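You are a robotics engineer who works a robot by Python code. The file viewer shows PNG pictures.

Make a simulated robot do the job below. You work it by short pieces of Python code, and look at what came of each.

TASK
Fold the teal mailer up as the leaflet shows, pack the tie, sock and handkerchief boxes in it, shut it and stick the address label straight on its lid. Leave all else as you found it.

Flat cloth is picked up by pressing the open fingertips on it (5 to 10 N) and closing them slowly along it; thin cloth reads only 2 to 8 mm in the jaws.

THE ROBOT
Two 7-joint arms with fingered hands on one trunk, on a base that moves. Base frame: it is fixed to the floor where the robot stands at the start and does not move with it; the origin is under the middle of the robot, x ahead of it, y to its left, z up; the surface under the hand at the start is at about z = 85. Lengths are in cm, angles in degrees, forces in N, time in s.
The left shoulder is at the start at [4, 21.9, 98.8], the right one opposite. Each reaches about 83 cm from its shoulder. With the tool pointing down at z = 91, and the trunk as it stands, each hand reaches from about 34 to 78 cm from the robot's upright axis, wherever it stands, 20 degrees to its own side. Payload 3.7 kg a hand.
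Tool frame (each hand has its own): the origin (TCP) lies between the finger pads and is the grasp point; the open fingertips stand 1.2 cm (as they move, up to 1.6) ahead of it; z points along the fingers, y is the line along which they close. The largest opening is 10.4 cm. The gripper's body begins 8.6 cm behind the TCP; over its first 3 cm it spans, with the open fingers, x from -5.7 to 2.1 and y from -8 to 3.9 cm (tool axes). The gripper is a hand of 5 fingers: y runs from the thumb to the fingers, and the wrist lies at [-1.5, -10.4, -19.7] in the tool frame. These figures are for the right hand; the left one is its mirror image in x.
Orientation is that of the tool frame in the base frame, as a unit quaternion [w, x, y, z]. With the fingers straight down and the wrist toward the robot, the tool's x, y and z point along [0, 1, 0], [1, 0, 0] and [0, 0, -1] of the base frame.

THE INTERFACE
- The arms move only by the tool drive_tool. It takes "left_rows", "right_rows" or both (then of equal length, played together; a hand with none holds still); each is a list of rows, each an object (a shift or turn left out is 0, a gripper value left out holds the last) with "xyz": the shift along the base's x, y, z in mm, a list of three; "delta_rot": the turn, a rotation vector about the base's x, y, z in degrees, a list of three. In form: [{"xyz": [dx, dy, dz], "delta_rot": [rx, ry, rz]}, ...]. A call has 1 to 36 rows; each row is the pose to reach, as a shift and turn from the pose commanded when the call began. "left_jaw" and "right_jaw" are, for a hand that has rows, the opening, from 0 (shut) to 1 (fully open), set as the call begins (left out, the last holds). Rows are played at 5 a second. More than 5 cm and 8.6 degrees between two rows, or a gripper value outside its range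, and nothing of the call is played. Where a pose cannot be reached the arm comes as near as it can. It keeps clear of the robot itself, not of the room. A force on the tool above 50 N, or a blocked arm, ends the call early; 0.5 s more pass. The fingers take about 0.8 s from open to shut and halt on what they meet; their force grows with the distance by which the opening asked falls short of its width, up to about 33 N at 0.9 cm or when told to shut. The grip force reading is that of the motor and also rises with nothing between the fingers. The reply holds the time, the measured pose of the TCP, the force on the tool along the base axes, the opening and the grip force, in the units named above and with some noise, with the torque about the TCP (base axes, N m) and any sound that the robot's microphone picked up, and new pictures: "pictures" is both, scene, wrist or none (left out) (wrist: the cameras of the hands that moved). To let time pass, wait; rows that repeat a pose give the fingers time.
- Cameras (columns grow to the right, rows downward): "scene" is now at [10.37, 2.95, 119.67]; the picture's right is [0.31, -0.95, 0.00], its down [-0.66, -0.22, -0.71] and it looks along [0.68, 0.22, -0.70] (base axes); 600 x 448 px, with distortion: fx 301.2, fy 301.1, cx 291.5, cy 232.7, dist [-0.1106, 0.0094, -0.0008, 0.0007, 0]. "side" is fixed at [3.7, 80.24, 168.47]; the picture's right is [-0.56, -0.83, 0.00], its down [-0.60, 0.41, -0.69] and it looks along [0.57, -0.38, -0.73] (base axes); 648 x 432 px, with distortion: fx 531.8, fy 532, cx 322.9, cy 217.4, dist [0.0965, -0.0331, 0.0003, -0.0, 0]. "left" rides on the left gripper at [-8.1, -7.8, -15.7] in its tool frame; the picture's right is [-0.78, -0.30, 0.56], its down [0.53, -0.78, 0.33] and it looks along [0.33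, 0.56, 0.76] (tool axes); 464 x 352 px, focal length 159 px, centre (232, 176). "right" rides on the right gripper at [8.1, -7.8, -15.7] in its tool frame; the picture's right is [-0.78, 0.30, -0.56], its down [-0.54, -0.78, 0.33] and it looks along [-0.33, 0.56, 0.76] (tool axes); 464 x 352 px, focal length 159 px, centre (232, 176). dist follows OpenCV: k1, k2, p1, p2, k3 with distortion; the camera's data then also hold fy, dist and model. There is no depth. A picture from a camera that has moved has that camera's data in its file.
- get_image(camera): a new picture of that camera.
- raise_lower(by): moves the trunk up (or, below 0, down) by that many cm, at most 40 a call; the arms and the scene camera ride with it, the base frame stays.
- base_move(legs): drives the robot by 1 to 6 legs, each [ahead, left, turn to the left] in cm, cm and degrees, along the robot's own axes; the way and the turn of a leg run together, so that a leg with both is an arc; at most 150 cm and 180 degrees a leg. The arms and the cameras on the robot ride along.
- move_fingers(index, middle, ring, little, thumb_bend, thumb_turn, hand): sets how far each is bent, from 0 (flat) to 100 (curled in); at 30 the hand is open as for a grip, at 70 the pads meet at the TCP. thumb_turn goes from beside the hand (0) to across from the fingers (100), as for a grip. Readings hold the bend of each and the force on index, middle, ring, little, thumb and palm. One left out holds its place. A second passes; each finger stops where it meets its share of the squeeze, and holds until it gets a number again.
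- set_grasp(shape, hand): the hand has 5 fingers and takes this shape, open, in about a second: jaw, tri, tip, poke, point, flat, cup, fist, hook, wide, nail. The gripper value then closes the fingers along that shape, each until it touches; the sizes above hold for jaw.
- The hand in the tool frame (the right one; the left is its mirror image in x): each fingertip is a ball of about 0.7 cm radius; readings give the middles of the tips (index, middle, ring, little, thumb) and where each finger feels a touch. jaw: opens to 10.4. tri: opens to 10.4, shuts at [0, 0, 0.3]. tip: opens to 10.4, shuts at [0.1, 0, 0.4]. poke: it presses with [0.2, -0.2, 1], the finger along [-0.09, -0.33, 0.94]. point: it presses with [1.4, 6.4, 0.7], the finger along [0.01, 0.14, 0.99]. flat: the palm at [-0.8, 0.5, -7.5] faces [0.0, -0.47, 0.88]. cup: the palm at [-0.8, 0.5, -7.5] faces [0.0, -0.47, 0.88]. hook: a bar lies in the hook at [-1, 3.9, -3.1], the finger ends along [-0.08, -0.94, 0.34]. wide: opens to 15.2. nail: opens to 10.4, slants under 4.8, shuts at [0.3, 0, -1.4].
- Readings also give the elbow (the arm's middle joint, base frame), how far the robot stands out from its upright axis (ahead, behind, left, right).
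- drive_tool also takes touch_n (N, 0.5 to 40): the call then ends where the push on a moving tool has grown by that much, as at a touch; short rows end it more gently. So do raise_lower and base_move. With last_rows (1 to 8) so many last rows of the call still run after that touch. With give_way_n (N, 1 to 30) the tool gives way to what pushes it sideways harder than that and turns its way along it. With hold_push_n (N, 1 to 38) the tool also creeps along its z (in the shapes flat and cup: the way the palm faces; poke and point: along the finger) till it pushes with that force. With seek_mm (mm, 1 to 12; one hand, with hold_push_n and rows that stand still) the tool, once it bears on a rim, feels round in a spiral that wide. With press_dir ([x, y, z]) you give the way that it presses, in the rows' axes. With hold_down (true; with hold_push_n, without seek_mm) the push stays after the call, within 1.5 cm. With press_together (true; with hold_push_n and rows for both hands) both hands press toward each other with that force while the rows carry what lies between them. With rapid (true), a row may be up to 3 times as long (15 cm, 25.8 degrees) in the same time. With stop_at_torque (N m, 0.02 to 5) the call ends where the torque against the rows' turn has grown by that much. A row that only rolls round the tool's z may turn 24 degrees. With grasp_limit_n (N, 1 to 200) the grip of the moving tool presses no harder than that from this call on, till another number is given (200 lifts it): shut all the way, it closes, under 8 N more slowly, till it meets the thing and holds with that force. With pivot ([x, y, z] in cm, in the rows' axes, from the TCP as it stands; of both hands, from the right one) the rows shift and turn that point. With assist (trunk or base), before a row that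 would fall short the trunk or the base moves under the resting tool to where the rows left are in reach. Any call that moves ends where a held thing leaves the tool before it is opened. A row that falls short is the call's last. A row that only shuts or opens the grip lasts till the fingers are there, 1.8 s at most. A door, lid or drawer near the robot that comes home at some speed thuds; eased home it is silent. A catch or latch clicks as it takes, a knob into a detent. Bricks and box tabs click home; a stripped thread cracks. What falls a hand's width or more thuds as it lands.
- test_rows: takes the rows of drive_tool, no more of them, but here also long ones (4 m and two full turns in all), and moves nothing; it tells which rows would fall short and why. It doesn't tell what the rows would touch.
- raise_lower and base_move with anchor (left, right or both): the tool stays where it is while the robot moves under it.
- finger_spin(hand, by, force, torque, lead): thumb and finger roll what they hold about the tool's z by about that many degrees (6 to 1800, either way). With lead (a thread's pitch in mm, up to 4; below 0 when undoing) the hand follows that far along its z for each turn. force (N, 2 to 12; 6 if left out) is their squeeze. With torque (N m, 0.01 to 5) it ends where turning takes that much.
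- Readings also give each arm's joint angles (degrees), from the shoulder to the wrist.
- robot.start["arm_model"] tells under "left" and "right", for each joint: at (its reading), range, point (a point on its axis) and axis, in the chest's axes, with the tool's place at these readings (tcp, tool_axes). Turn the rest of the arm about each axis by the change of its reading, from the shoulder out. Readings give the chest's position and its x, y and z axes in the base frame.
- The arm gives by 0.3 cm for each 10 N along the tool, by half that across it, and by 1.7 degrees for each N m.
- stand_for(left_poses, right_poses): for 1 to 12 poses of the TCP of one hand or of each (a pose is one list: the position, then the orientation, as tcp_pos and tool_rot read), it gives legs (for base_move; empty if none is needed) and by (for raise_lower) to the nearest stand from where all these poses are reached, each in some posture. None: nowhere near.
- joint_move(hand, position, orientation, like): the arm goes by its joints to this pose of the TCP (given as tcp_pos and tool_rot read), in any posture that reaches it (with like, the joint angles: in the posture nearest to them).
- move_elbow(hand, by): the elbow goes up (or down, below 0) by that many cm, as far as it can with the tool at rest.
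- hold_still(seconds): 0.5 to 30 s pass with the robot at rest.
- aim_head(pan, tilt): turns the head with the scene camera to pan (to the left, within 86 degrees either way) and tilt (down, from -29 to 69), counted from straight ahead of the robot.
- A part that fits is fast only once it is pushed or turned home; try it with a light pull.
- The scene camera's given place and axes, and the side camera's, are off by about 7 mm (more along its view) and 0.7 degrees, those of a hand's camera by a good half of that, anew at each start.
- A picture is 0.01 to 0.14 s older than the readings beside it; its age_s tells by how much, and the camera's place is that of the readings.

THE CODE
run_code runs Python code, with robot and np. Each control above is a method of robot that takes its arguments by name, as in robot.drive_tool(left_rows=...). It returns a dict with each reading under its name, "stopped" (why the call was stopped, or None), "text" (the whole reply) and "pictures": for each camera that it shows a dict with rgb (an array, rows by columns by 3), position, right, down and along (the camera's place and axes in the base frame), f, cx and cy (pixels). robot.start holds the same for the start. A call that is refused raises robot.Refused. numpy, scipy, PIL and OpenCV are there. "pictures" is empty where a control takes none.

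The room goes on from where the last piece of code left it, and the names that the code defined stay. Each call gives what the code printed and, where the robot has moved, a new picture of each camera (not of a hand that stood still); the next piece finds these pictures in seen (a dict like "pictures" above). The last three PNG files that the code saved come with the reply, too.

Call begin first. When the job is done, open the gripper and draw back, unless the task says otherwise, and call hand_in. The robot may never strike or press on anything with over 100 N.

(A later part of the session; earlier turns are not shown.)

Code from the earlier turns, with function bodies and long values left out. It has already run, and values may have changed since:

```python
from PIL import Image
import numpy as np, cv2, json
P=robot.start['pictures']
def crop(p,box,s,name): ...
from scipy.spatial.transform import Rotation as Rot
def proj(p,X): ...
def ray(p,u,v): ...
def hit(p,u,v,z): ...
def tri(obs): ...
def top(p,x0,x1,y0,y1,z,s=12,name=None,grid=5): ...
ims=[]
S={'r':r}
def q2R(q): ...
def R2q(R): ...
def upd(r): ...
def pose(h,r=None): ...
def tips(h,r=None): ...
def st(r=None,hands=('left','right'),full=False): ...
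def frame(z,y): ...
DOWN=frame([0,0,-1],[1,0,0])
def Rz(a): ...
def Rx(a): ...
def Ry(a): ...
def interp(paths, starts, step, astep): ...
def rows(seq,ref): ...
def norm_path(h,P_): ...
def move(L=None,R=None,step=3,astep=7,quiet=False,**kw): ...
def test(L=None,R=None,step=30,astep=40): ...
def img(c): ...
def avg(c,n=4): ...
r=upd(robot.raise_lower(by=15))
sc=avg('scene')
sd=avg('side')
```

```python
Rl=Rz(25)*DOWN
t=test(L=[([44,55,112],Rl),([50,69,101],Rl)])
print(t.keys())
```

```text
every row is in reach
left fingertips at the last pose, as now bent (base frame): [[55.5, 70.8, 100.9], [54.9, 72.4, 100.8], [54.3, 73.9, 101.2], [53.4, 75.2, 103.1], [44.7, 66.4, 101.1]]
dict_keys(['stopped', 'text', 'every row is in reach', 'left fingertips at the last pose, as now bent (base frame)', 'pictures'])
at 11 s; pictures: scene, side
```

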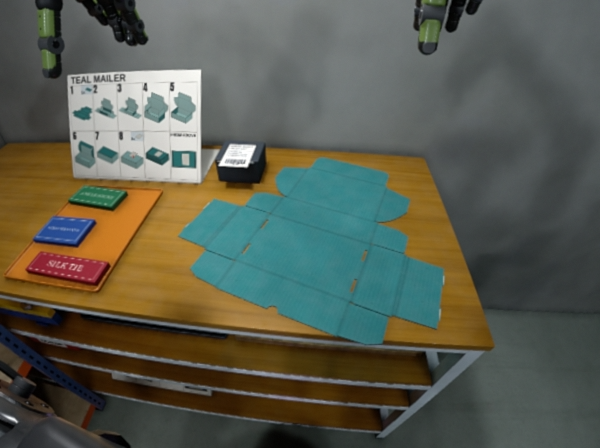

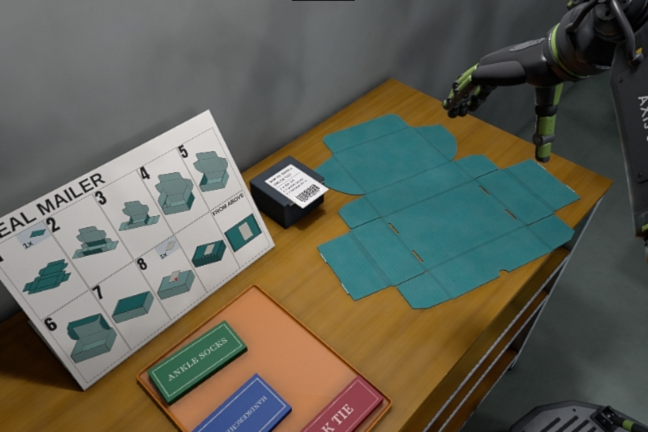

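```python
move(L=[([44,55,112],Rl),([50,69,101],Rl)]); st(full=True)
def plane(p,o,ex,ey,w,h,s,name=None):
    U,V=np.meshgrid(np.arange(0,w,1/s),np.arange(0,h,1/s))
    X=np.array(o)+U[...,None]*np.array(ex)+V[...,None]*np.array(ey)
    uv=proj(p,X).astype(np.float32)
    im=cv2.remap(np.ascontiguousarray(p['rgb']),uv[...,0],uv[...,1],cv2.INTER_CUBIC)
    if name: Image.fromarray(im).save(name)
    return im
lf=avg('left',6); S['leaf1']=lf
TR=np.array([83.5,53,111.3]);BR=np.array([69,49.8,85.3]);BL=np.array([59.7,90.6,85.3])
ex=(BR-BL)/np.linalg.norm(BR-BL); ey=(BR-TR)/np.linalg.norm(BR-TR)
plane(lf,BL-ey*32-ex*2,ex,ey,46,34,30,'a.png');
```

```text
left p [ 49.99  68.89 100.96] z [-0.01  0.   -1.  ] y [ 0.91  0.42 -0.  ] F [0.2, -0.1, -0.3] w 10.36 ff [0.0, 0.1, 0.0, 0.1, 0.0, 0.0]
left p [ 49.99  68.89 100.96] z [-0.01  0.   -1.  ] y [ 0.91  0.42 -0.  ] F [0.2, -0.1, -0.3] w 10.36 ff [0.0, 0.1, 0.0, 0.1, 0.0, 0.0]
   j [-44.0, 113.0, 27.7, 50.1, 115.5, -49.8, -2.5] elb [14.6, 50.49, 121.91] bend [30.0, 30.0, 30.0, 30.0, 30.0, 97.0] tips [[55.5, 70.8, 100.6], [54.8, 72.3, 100.6], [54.3, 74.0, 100.9], [53.4, 75.2, 102.8], [44.6, 66.4, 100.8]]
right p [ 45.2   1.  129.5] z [-0. -0. -1.] y [ 1. -0. -0.] F [1.2, 0.0, -0.6] w 10.34 ff [0.1, 0.0, 0.0, 0.1, 0.0, 0.0]
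   j [129.0, 8.9, -72.9, 72.5, -93.4, 107.1, -116.7] elb [28.16, -24.86, 133.79] bend [30.0, 30.0, 30.0, 30.0, 30.0, 97.0] tips [[51.0, 1.6, 129.2], [51.0, -0.1, 129.2], [51.1, -1.8, 129.5], [51.0, -3.3, 131.4], [39.3, 1.0, 129.4]]
at 16 s; pictures: scene, left, side, a.png
```

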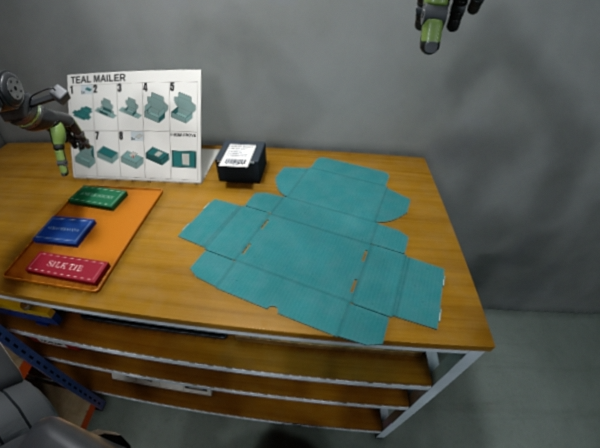

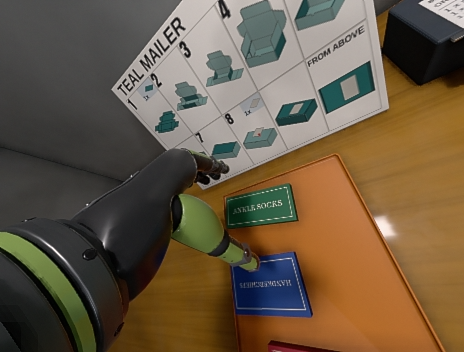

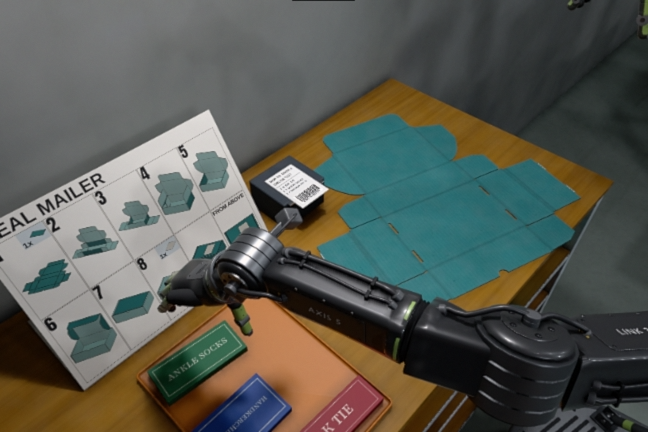

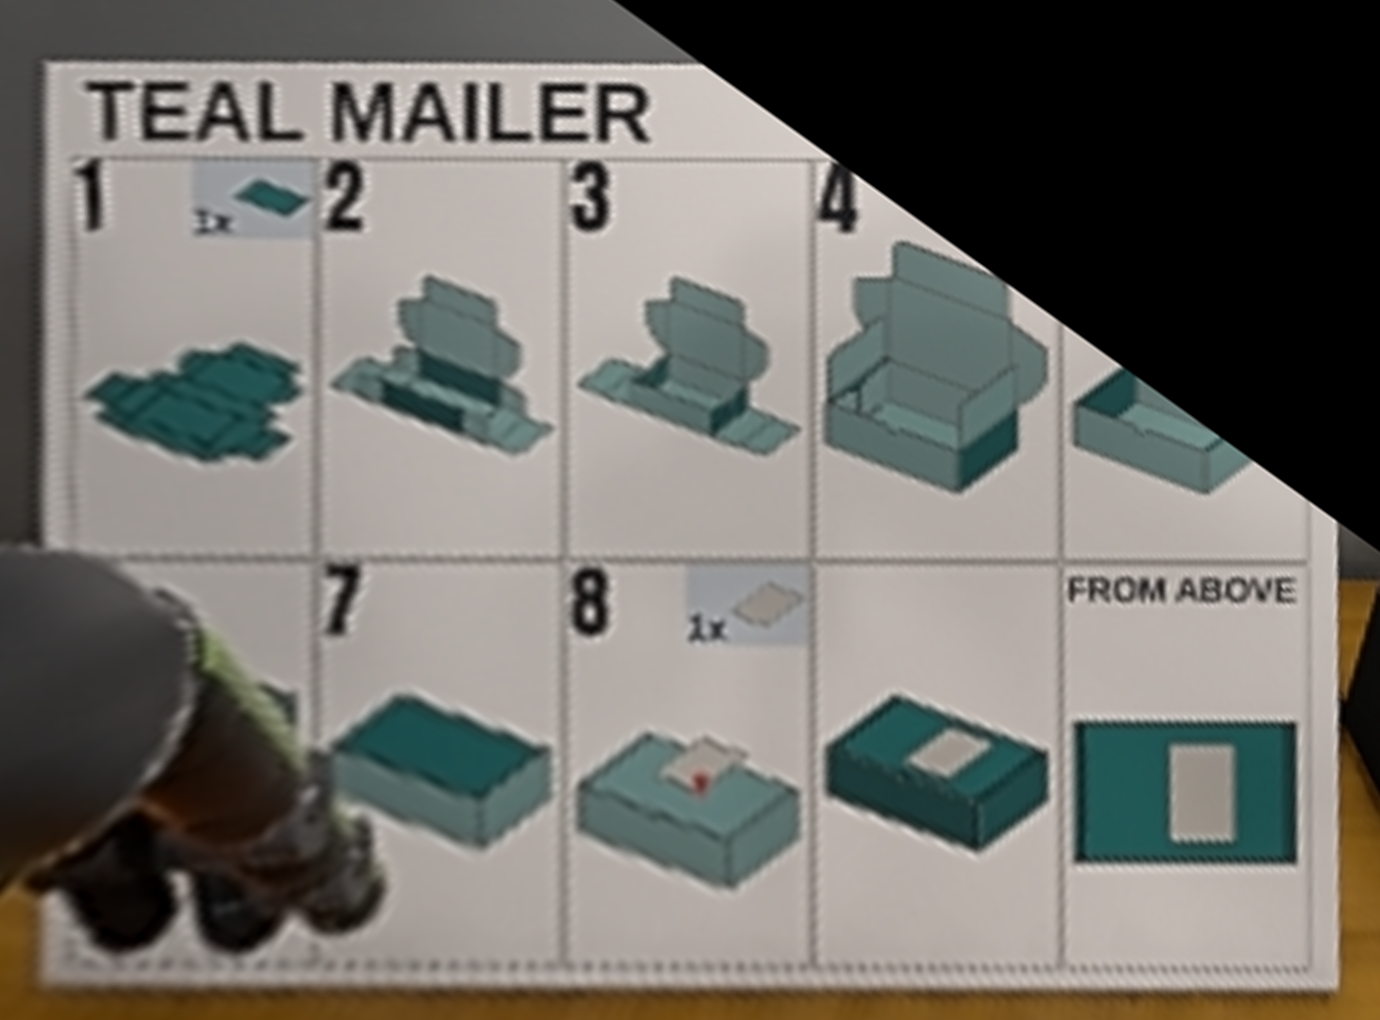

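```python
R2=Rz(25)*Ry(-15)*DOWN
move(L=[([45,75,103],R2)])
lf=avg('left',6); S['leaf2']=lf
plane(lf,BL-ey*32-ex*2,ex,ey,46,34,30,'a.png');
```

```text
left p [ 45.25  75.18 103.18] z [ 0.23  0.1  -0.97] y [0.88 0.41 0.25] F [0.1, 0.7, 0.3] w 10.36 ff [0.0, 0.1, 0.1, 0.1, 0.1, 0.0]
at 17 s; pictures: scene, left, side, a.png
```

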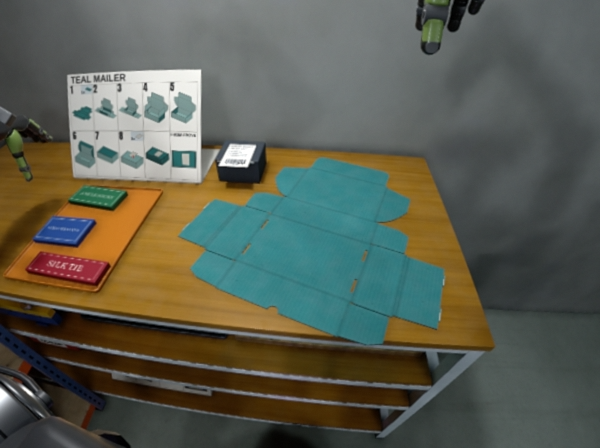

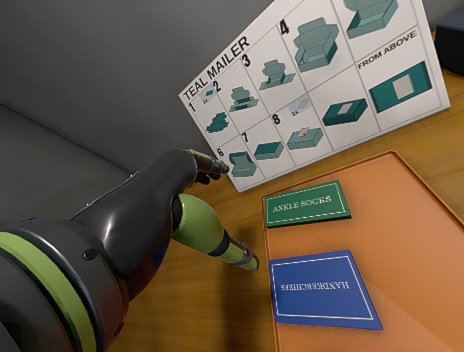

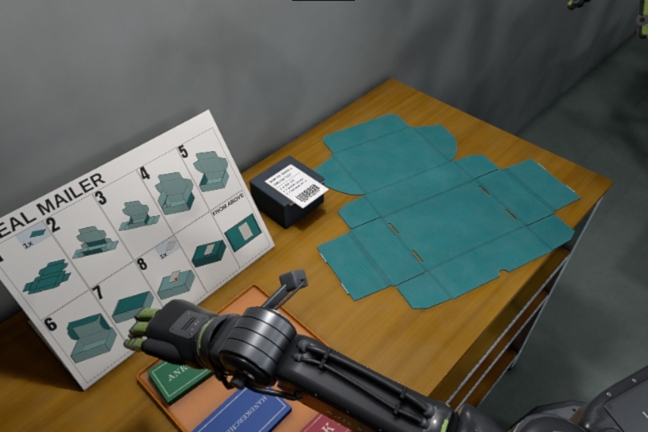

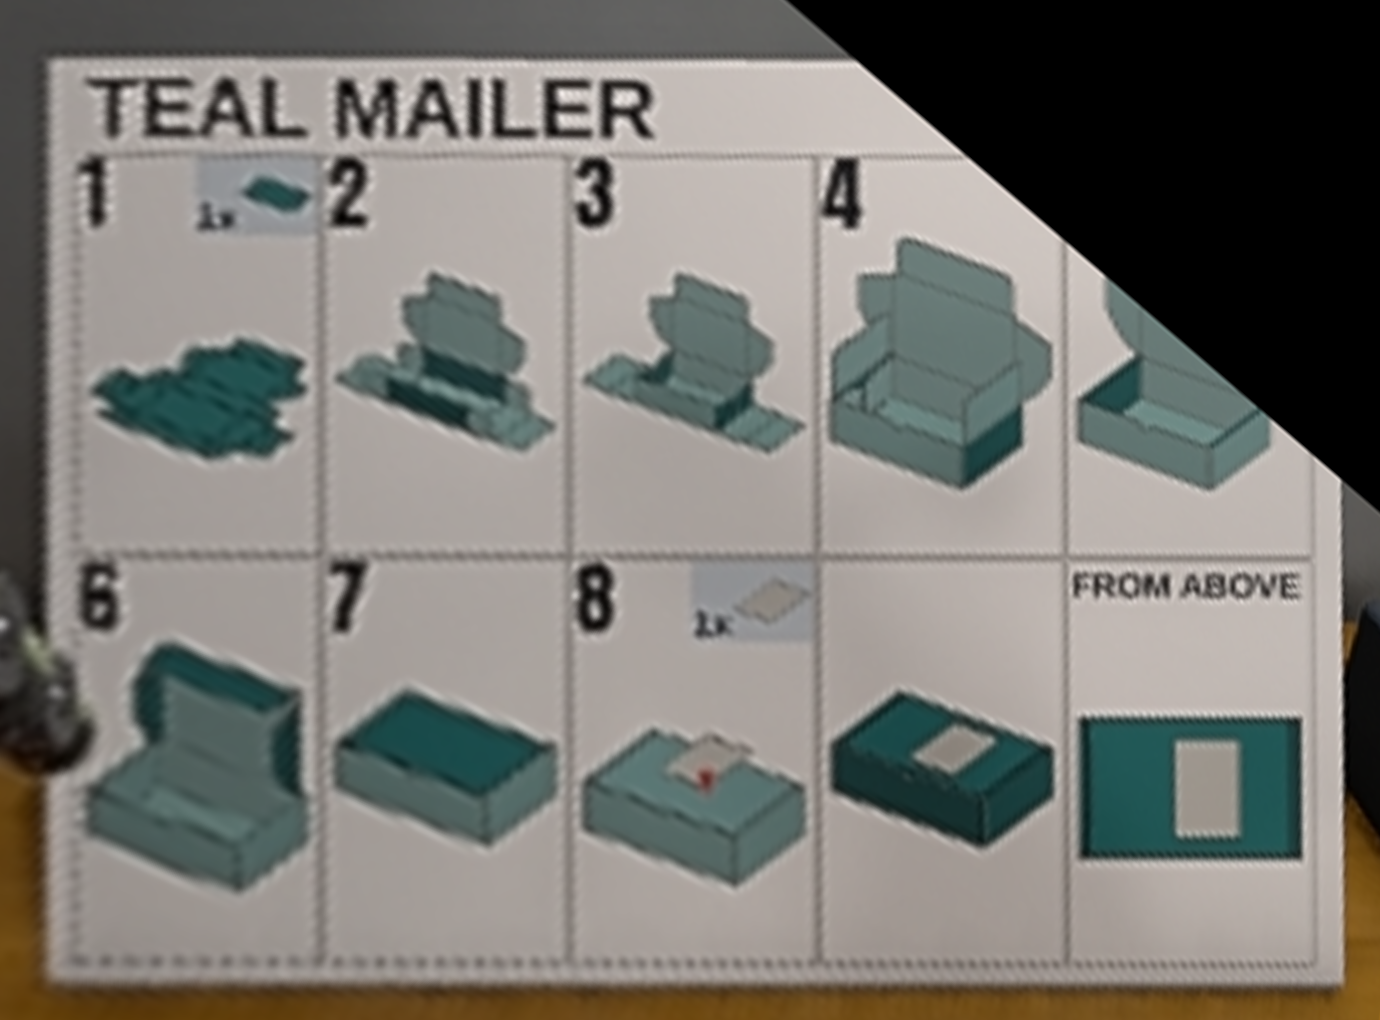

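```python
move(L=[([42,55,112],Rl),([36,36,115],DOWN)],R=[([42,-10,122],DOWN),([40,-12,115],DOWN)])
r=upd(robot.base_move(legs=[[0,0,12.4]])); st(r,full=True); print(r['robot x, y, heading'],r['stands out'])
r=upd(robot.aim_head(pan=0,tilt=48))
CAL=[]
def snap(c,n=3):
    p=avg(c,n); p['cam']=c; return p
CAL.append(snap('scene')); CAL.append(snap('side'));CAL.append(snap('left'));CAL.append(snap('right'))
```

```text
left p [ 35.48  35.78 115.06] z [ 0.01  0.   -1.  ] y [1.   0.   0.01] F [0.6, -0.1, -0.6] w 10.36 ff [0.0, 0.0, 0.0, 0.1, 0.0, 0.0]
right p [ 39.73 -12.06 115.02] z [-0. -0. -1.] y [ 1. -0. -0.] F [0.1, 0.5, -0.2] w 10.34 ff [0.1, 0.0, 0.0, 0.2, 0.1, 0.1]
left p [ 26.92  42.51 114.97] z [ 0.01  0.01 -1.  ] y [0.98 0.22 0.01] F [0.4, -0.2, 0.5] w 10.36 ff [0.0, 0.0, 0.0, 0.1, 0.0, 0.0]
   j [-0.6, 97.9, 42.6, 122.0, 97.1, -90.5, 37.1] elb [-5.98, 53.31, 119.29] bend [30.0, 30.0, 30.0, 30.0, 30.0, 97.0] tips [[32.7, 43.2, 114.7], [32.4, 44.8, 114.7], [32.2, 46.6, 115.0], [31.6, 48.0, 116.8], [21.1, 41.2, 114.8]]
right p [ 41.54  -3.28 115.02] z [-0. -0. -1.] y [ 0.98  0.21 -0.  ] F [0.4, 0.0, -0.6] w 10.34 ff [0.0, 0.0, 0.1, 0.1, 0.0, 0.1]
   j [121.5, 41.9, -80.4, 120.2, -90.5, 97.2, -102.1] elb [33.18, -35.12, 127.0] bend [30.0, 30.0, 30.0, 30.0, 30.0, 97.0] tips [[47.1, -1.5, 114.8], [47.5, -3.1, 114.7], [47.9, -4.7, 115.0], [48.1, -6.3, 116.9], [35.7, -4.5, 114.9]]
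[0.22, -0.27, 12.6] [47.4, 36.0, 60.2, 48.2]
at 23 s; pictures: scene, right, left, side
```

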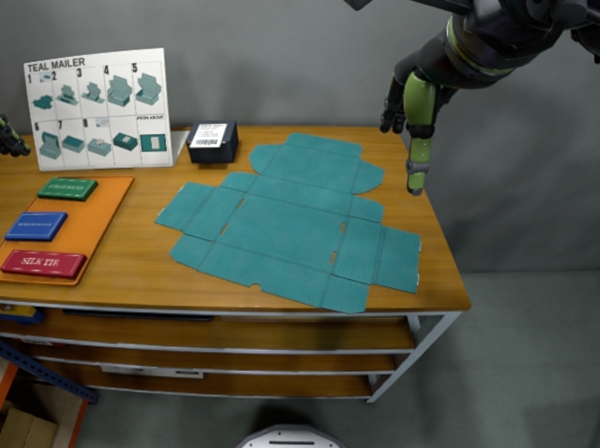

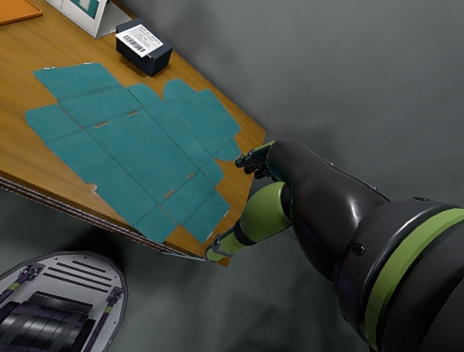

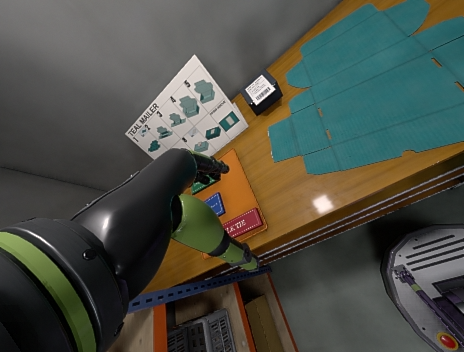

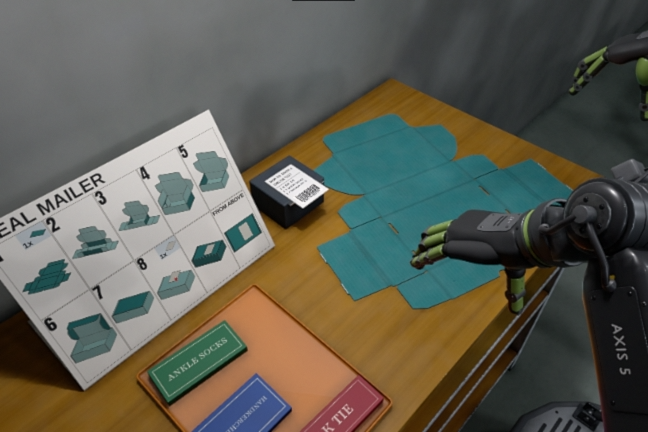

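```python
WB=Rz(12.4); BW=WB.inv()
def toW(p):
    p=dict(p)
    if not p.get('W'):
        for k in ('position','right','down','along'): p[k]=BW.apply(np.array(p[k],float))
        p['W']=True
    return p
def pose(h,r=None):
    r=r or S['r']; return BW.apply(np.array(r[h+'_tcp_pos'],float)),BW*q2R(r[h+'_tool_rot'])
def force(h,r=None):
    r=r or S['r']; return BW.apply(np.array(r[h+'_wrist_force'],float))
def rows(seq,ref):
    return [{'xyz':(WB.apply(p-ref[0])*10).tolist(),'delta_rot':WB.apply(np.degrees((R*ref[1].inv()).as_rotvec())).tolist()} for p,R in seq]
def st(r=None,hands=('left','right'),full=False):
    r=r or S['r']
    if r.get('stopped'): print('STOPPED:',r['stopped'])
    for l in r['text'].split('\n'):
        k=l.split(':')[0]
        if not any(k.startswith(x) for x in ('time','left_tcp','right_tcp','left_tool','right_tool','left_wrist','right_wrist','left_torque','right_torque','left_grip','right_grip','left_finger','right_finger','left_shape','right_shape','left_bend','right_bend','left_joint','right_joint','left_elbow','right_elbow','trunk tr','robot x','stands out','chest','head pan')): print('  >',l)
    for h in hands:
        p,R=pose(h,r)
        print(h,'p',p,'z',R.apply([0,0,1]),'y',R.apply([0,1,0]),'F',force(h,r).round(1),'w',r[h+'_grip_width'],'ff',r[h+'_finger forces'])
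        if full: print('   j',r[h+'_joint angles'],'elb',BW.apply(r[h+'_elbow']).round(0),'bend',r[h+'_bend'],'tips',tips(h,r).round(1).tolist())
def rawimg(c):
    p=toW(robot.get_image(camera=c)['pictures'][c]); p['cam']=c; return p
img=rawimg
CAL=[toW(p) for p in CAL]
for k,c in (('sc0','scene'),('sd0','side'),('rt0','right'),('lf0','left')):
    p=toW(S[k]); p['cam']=c; CAL.append(p)
p=toW(P['scene']); p['cam']='scene'; CAL.append(p)
st(full=True)
for Lp,Rp in [(([50,25,103],Rz(-10)*DOWN),([50,-22,103],Rz(10)*DOWN)),
              (([52,22,100],Rz(-50)*DOWN),([52,-18,100],Rz(50)*DOWN)),
              (([62,18,101],Rz(-30)*Ry(10)*DOWN),([62,-14,101],Rz(30)*Ry(10)*DOWN))]:
    move(L=Lp,R=Rp); upd(robot.hold_still(seconds=0.5)); CAL.append(snap('left')); CAL.append(snap('right'))
Image.fromarray(np.vstack([np.hstack([p['rgb'] for p in CAL[-6::2]]),np.hstack([p['rgb'] for p in CAL[-5::2]])])).save('a.png')
st(full=True)
```

```text
left p [ 35.42  35.79 114.95] z [ 0.01  0.01 -1.  ] y [1.   0.   0.01] F [-0.1 -0.5 -0.6] w 10.36 ff [0.0, 0.1, 0.1, 0.0, 0.0, 0.0]
   j [-0.6, 97.9, 42.6, 122.0, 97.1, -90.5, 37.1] elb [  6.  53. 119.] bend [30.0, 30.0, 30.0, 30.0, 30.0, 97.0] tips [[41.2, 35.2, 114.6], [41.2, 36.9, 114.7], [41.4, 38.6, 115.0], [41.1, 40.1, 116.8], [29.5, 35.8, 114.7]]
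right p [ 39.8  -11.99 115.03] z [-0. -0. -1.] y [ 1. -0. -0.] F [ 0.1  1.6 -0.5] w 10.34 ff [0.1, 0.0, 0.0, 0.0, 0.1, 0.1]
   j [121.5, 41.9, -80.4, 120.2, -90.5, 97.2, -102.0] elb [ 25. -41. 127.] bend [30.0, 30.0, 30.0, 30.0, 30.0, 97.0] tips [[45.7, -11.4, 114.8], [45.7, -13.1, 114.7], [45.7, -14.8, 115.0], [45.6, -16.3, 116.9], [33.9, -11.9, 114.9]]
  > left joints allow a turn about the tool's z of: [120.0, -90.0]
  > right joints allow a turn about the tool's z of: [330.0, -20.0]
left p [ 50.28  24.78 102.94] z [ 0. -0. -1.] y [ 0.98 -0.18  0.  ] F [ 0.3 -0.4  0.6] w 10.36 ff [0.1, 0.0, 0.0, 0.0, 0.1, 0.2]
right p [ 50.19 -21.78 102.9 ] z [ 0.01 -0.   -1.  ] y [0.99 0.17 0.01] F [-0.2  1.   0.1] w 10.37 ff [0.1, 0.0, 0.0, 0.1, 0.0, 0.0]
  > right hand out of reach, approached as far as the arm can: row 5 (row 5: joint 7 at its end (1 is at the shoulder); short by 0.3 cm and 3.0 degrees)
  > left joints allow a turn about the tool's z of: [70.0, -110.0]
  > right joints allow a turn about the tool's z of: [360.0, 0.0]
left p [ 51.64  22.63 100.67] z [ 0. -0. -1.] y [ 0.73 -0.69  0.  ] F [-0.3  0.3  0.5] w 10.36 ff [0.0, 0.0, 0.0, 0.0, 0.0, 0.1]
right p [ 51.39 -19.11 100.79] z [-0.  0. -1.] y [ 0.76  0.65 -0.  ] F [0.6 0.2 0. ] w 10.37 ff [0.0, 0.0, 0.0, 0.0, 0.1, 0.1]
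  > left hand out of reach, approached as far as the arm can: row 4 (row 4: joint 1, 2 at its end (1 is at the shoulder); short by 1.2 cm and 2.0 degrees)
  > left joints allow a turn about the tool's z of: [0.0, -20.0]
  > right joints allow a turn about the tool's z of: [100.0, 0.0]
left p [ 60.75  18.54 100.89] z [-0.13  0.08 -0.99] y [ 0.84 -0.51 -0.15] F [ 0.1 -0.3 -0.2] w 10.36 ff [0.1, 0.0, 0.0, 0.0, 0.1, 0.1]
right p [ 62.1  -14.19 100.98] z [-0.15 -0.09 -0.98] y [ 0.85  0.49 -0.17] F [-0.2  0.2 -0.5] w 10.37 ff [0.1, 0.0, 0.1, 0.0, 0.0, 0.1]
  > left_mean force: [-0.28, -0.19, 0.06]
  > right_mean force: [0.13, 0.48, -0.13]
left p [ 60.76  18.55 100.9 ] z [-0.13  0.08 -0.99] y [ 0.84 -0.51 -0.15] F [ 0.  -0.4  0.3] w 10.36 ff [0.0, 0.0, 0.0, 0.0, 0.0, 0.0]
   j [-65.7, 146.4, 62.9, 72.4, 112.2, -56.0, 1.9] elb [ 29.  38. 124.] bend [30.0, 30.0, 30.0, 30.0, 30.0, 97.0] tips [[65.3, 15.1, 99.7], [66.2, 16.5, 99.7], [67.3, 17.9, 100.0], [68.1, 19.1, 101.8], [55.7, 21.6, 101.6]]
right p [ 62.12 -14.2  100.98] z [-0.15 -0.09 -0.98] y [ 0.85  0.49 -0.17] F [-0.1  0.6 -0.1] w 10.37 ff [0.0, 0.0, 0.0, 0.1, 0.0, 0.1]
   j [97.1, 28.2, -86.0, 66.1, -91.2, 72.4, -171.6] elb [ 33. -35. 118.] bend [30.0, 30.0, 30.0, 30.0, 30.0, 97.0] tips [[66.8, -10.8, 99.7], [67.6, -12.3, 99.6], [68.6, -13.7, 100.0], [69.5, -14.9, 101.8], [57.0, -17.1, 101.9]]
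at 31 s; pictures: scene, right, left, side, a.png
```

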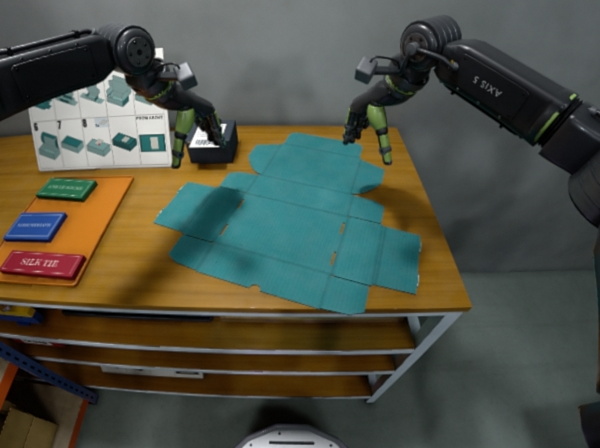

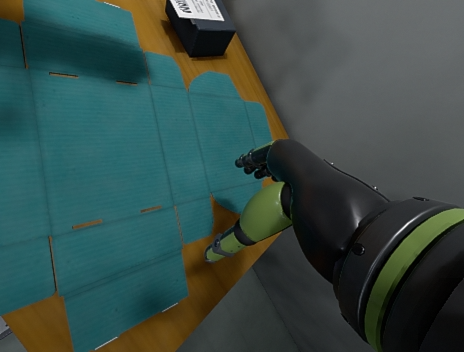

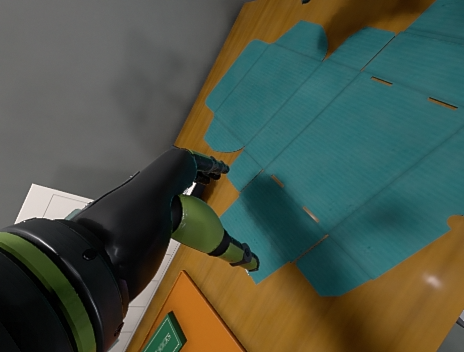

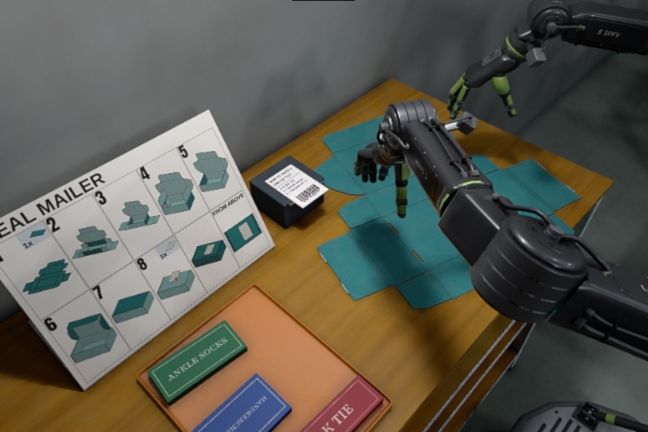

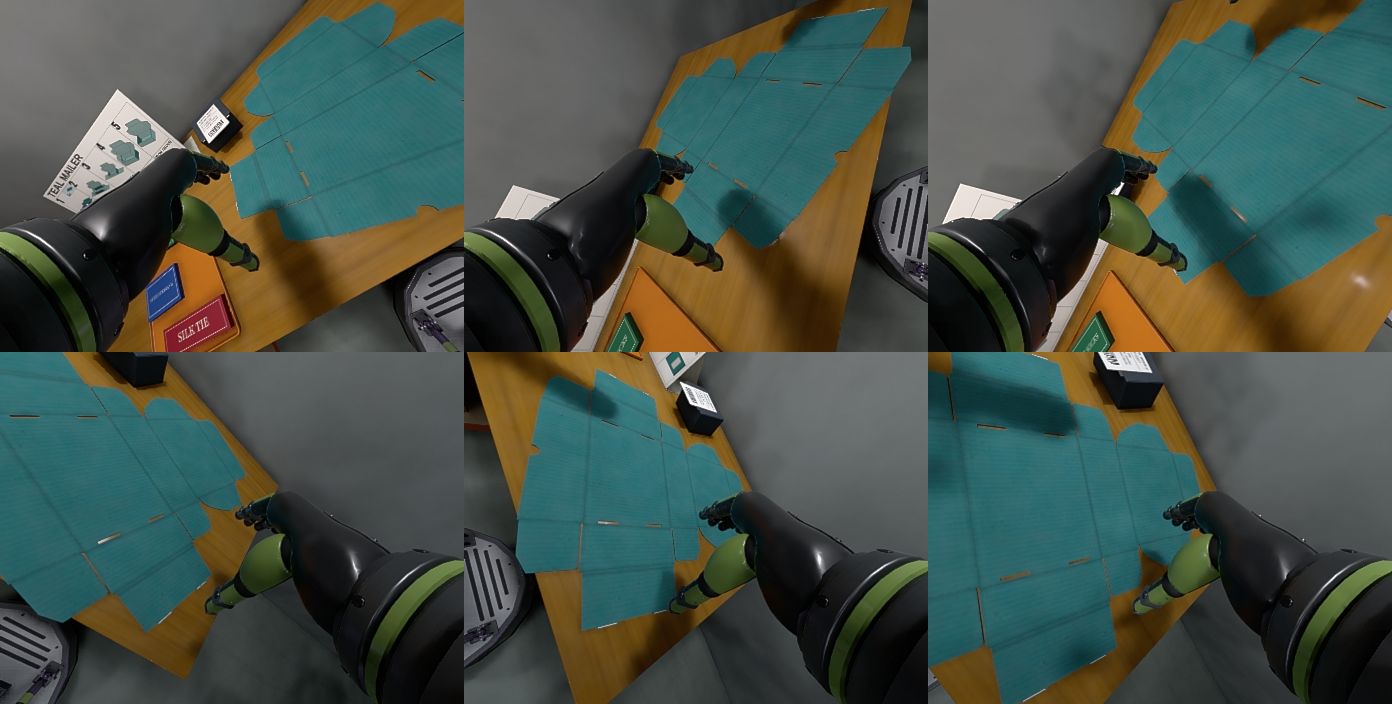

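```python
ref=CAL[6]; print([p['cam'] for p in CAL])
top(CAL[4],30,100,-35,40,85.3,16,'a.png')
top(CAL[-1],30,100,-35,40,85.3,16,'b.png');
```

```text
['scene', 'side', 'left', 'right', 'scene', 'side', 'right', 'left', 'scene', 'left', 'right', 'left', 'right', 'left', 'right']
at 31 s; pictures: a.png, b.png
```

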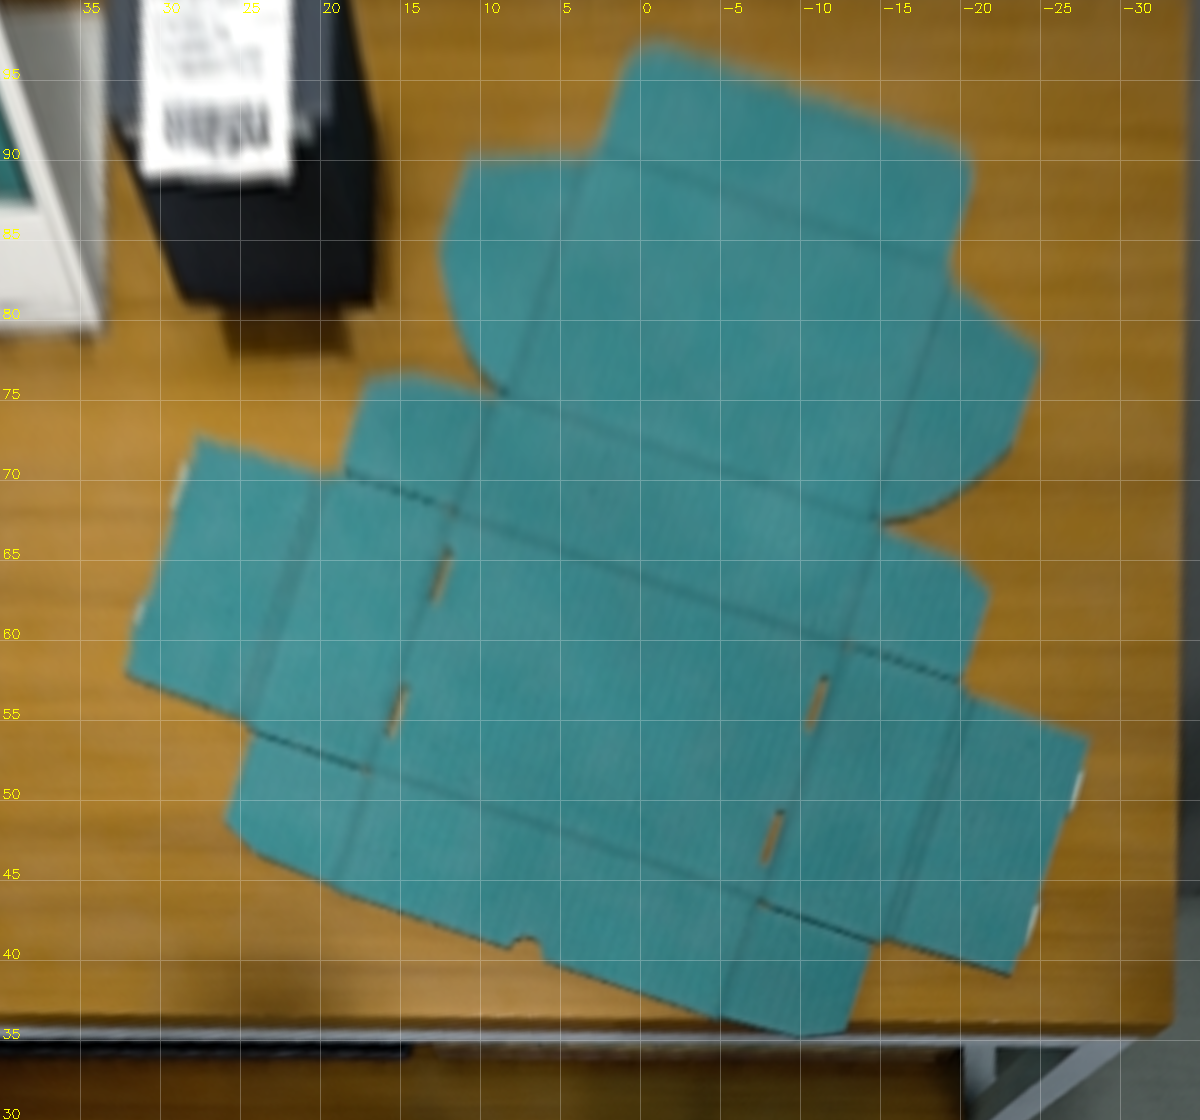

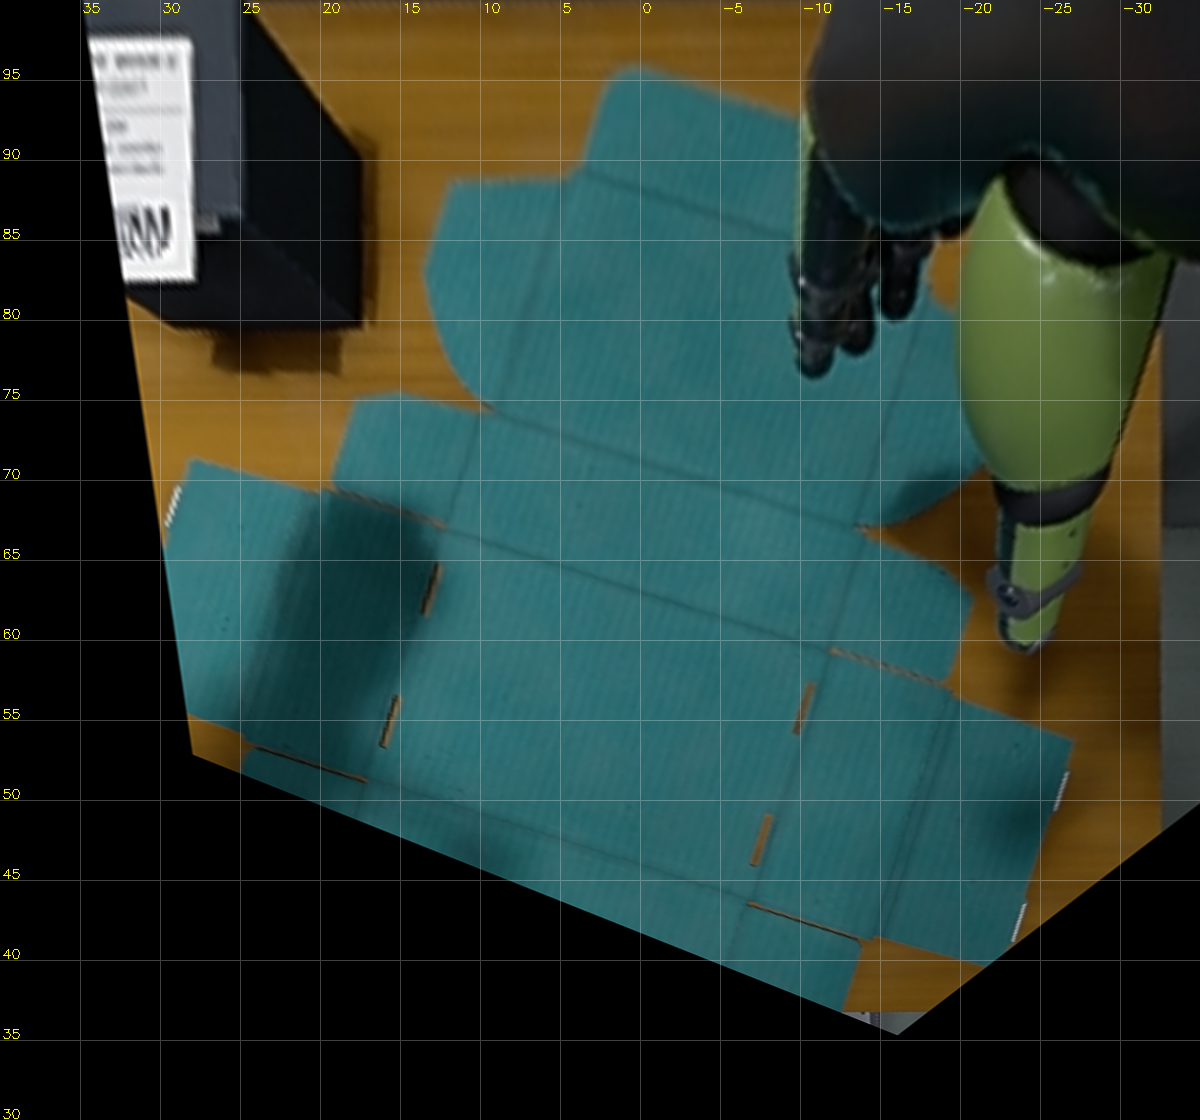

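```python
from scipy.optimize import least_squares
def teal(im):
    im=im.astype(np.float32)+4; return np.clip((im[...,2]+im[...,1]*0.5-1.5*im[...,0])/(im.sum(-1)),-0.3,0.22)
s=16;x1=100;y1=40
fp=[(440,575),(398,711),(817,703),(772,837),(198,437),(125,677),(1089,738),(1012,975),(525,940),(228,822),(245,725),(878,940),(847,1030),(365,380),(505,395),(880,522),(990,590),(962,690),(470,152),(1040,355),(948,272),(595,150),(640,45),(968,155),(343,472)]
T=[top(p,30,100,-35,40,85.3,16,grid=0) for p in CAL]
TT=[cv2.GaussianBlur(teal(t),(0,0),1.5) for t in T]
obs=[];hw=32;sr=52
for j,(c,r_) in enumerate(fp):
    tp=TT[4][r_-hw:r_+hw+1,c-hw:c+hw+1]
    for i,p in enumerate(CAL):
        r0=max(r_-hw-sr,0);c0=max(c-hw-sr,0)
        win=TT[i][r0:r_+hw+sr+1,c0:c+hw+sr+1]
        m=cv2.matchTemplate(win,tp,cv2.TM_CCOEFF_NORMED); _,mx,_,loc=cv2.minMaxLoc(m)
        rr=r0+loc[1]+hw; cc=c0+loc[0]+hw
        if mx>(0.75 if j<4 else 0.93) and (T[i][rr-hw:rr+hw,cc-hw:cc+hw].sum(-1)==0).sum()==0:
            X=np.array([x1-rr/s,y1-cc/s,85.3]); obs.append((i,j,proj(p,X[None])[0]))
print(len(obs),np.bincount([o[0] for o in obs]),np.bincount([o[1] for o in obs]))
cams=['scene','side','left','right']
def corr(p,d):
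    M=np.stack([p['right'],p['down'],p['along']],1); q=dict(p)
    q['position']=p['position']+M@d[:3]; M2=M@Rot.from_rotvec(np.radians(d[3:])).as_matrix()
    q['right'],q['down'],q['along']=M2.T; return q
X0=np.array([[x1-r_/s,y1-c/s,85.3] for c,r_ in fp])
oi=np.array([o[0] for o in obs]);oj=np.array([o[1] for o in obs]);ouv=np.array([o[2] for o in obs])
def res(v):
    D=v[:24].reshape(4,6); X=v[24:].reshape(-1,3); out=np.zeros((len(obs),2))
    for i,p in enumerate(CAL):
        m=oi==i
        if m.any(): out[m]=proj(corr(p,D[cams.index(p['cam'])]),X[oj[m]])-ouv[m]
    sig=np.array([[.7]*3+[.7]*3]*2+[[.4]*3+[.4]*3]*2)
    return np.concatenate([out.ravel()/0.5,(D/sig).ravel(),(X[:,2]-85.3)/3])
sol=least_squares(res,np.concatenate([np.zeros(24),X0.ravel()]),loss='soft_l1')
D=sol.x[:24].reshape(4,6);XF=sol.x[24:].reshape(-1,3)
print(D);print(np.c_[np.arange(len(XF)),XF]); e=np.linalg.norm(sol.fun[:2*len(obs)].reshape(-1,2),axis=1)*0.5; print(np.median(e),np.sort(e)[-10:])
```

```text
306 [25 18 16 23 25 23 23 23 24 17 17 18 21 17 16] [15 13 15 11 11 11 11  8 11 13 13 11  2 13 15 15 13 13 12  9 15 15 15 12 14]
[[ 0.2  -0.25  0.47 -0.75 -0.46 -0.54]
 [-0.31 -0.03 -0.05  0.06 -0.02 -0.08]
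 [-0.04 -0.24  0.09 -0.03  0.18 -0.13]
 [ 0.1   0.35 -0.12 -0.38 -0.19 -0.06]]
[[  0.    62.94  12.7   85.21]
 [  1.    54.7   15.19  85.16]
 [  2.    55.47 -10.64  85.26]
 [  3.    47.27  -7.96  85.26]
 [  4.    71.03  27.47  85.25]
 [  5.    56.49  32.    85.23]
 [  6.    53.48 -27.4   85.36]
 [  7.    38.99 -22.93  85.32]
 [  8.    40.73   7.19  85.3 ]
 [  9.    47.69  25.57  85.27]
 [ 10.    53.61  24.53  85.28]
 [ 11.    41.04 -14.63  85.27]
 [ 12.    35.61 -12.88  84.94]
 [ 13.    74.6   17.35  85.28]
 [ 14.    73.86   8.73  85.24]
 [ 15.    66.62 -14.29  85.21]
 [ 16.    62.38 -21.13  85.37]
 [ 17.    56.41 -19.51  85.26]
 [ 18.    88.33  11.05  85.34]
 [ 19.    76.63 -23.94  85.35]
 [ 20.    81.8  -18.29  85.21]
 [ 21.    88.69   3.47  85.26]
 [ 22.    94.83   0.77  85.35]
 [ 23.    88.49 -19.29  85.39]
 [ 24.    69.09  18.68  85.25]]
0.23546916519271682 [0.75 0.82 0.87 0.89 0.9  0.97 1.05 1.08 1.31 4.32]
at 31 s; pictures: none, as the robot has not moved
```

```python
CD={c:D[i].copy() for i,c in enumerate(cams)}
def fix(p,c):
    p=toW(p); q=corr(p,CD[c]); q['cam']=c; return q
def img(c): return fix(robot.get_image(camera=c)['pictures'][c],c)
CC=[fix(p,p['cam']) for p in CAL]
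class BF:
    def __init__(s,x,y,yaw,z=85.0): s.o=np.array([x,y,z]); s.yaw=yaw; s.R=Rz(yaw)
    def __call__(s,*a):
        a=np.array(a[0] if len(a)==1 else a,float); return s.o+s.R.apply(a)
    def inv(s,X): return s.R.inv().apply(np.array(X)-s.o)
    def __repr__(s): return 'BF(%.2f,%.2f,%.2f)'%(s.o[0],s.o[1],s.yaw)
B=BF(55.1,2.32,-17.8)
def topB(p,B,u0,u1,v0,v1,z,s=16,name=None,grid=5):
    q=dict(p); q['position']=B.inv(p['position'])
    for k in ('right','down','along'): q[k]=B.R.inv().apply(p[k])
    return top(q,u0,u1,v0,v1,z,s,name,grid)
ims=np.stack([topB(CC[i],B,-18,42,-32,32,0.25,22,grid=0).astype(float) for i in (3,9,10,11,12,13,14,6,7)])
ims[ims.sum(-1)==0]=np.nan
med=np.nan_to_num(np.nanmedian(ims,0)).astype(np.uint8)
med=np.clip((med.astype(float)-20)*1.8,0,255).astype(np.uint8)
for u in range(-15,42,5): cv2.putText(med,str(u),(0,(42-u)*22),0,0.5,(255,255,255),1); cv2.line(med,(0,(42-u)*22),(30,(42-u)*22),(255,255,255))
for v in range(-30,31,5): cv2.putText(med,str(v),((32-v)*22,15),0,0.5,(255,255,255),1); cv2.line(med,((32-v)*22,0),((32-v)*22,30),(255,255,255))
Image.fromarray(med).save('a.png')
top(CC[0],25,105,-40,75,85.0,12,'b.png');
```

```text
at 31 s; pictures: a.png, b.png
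```

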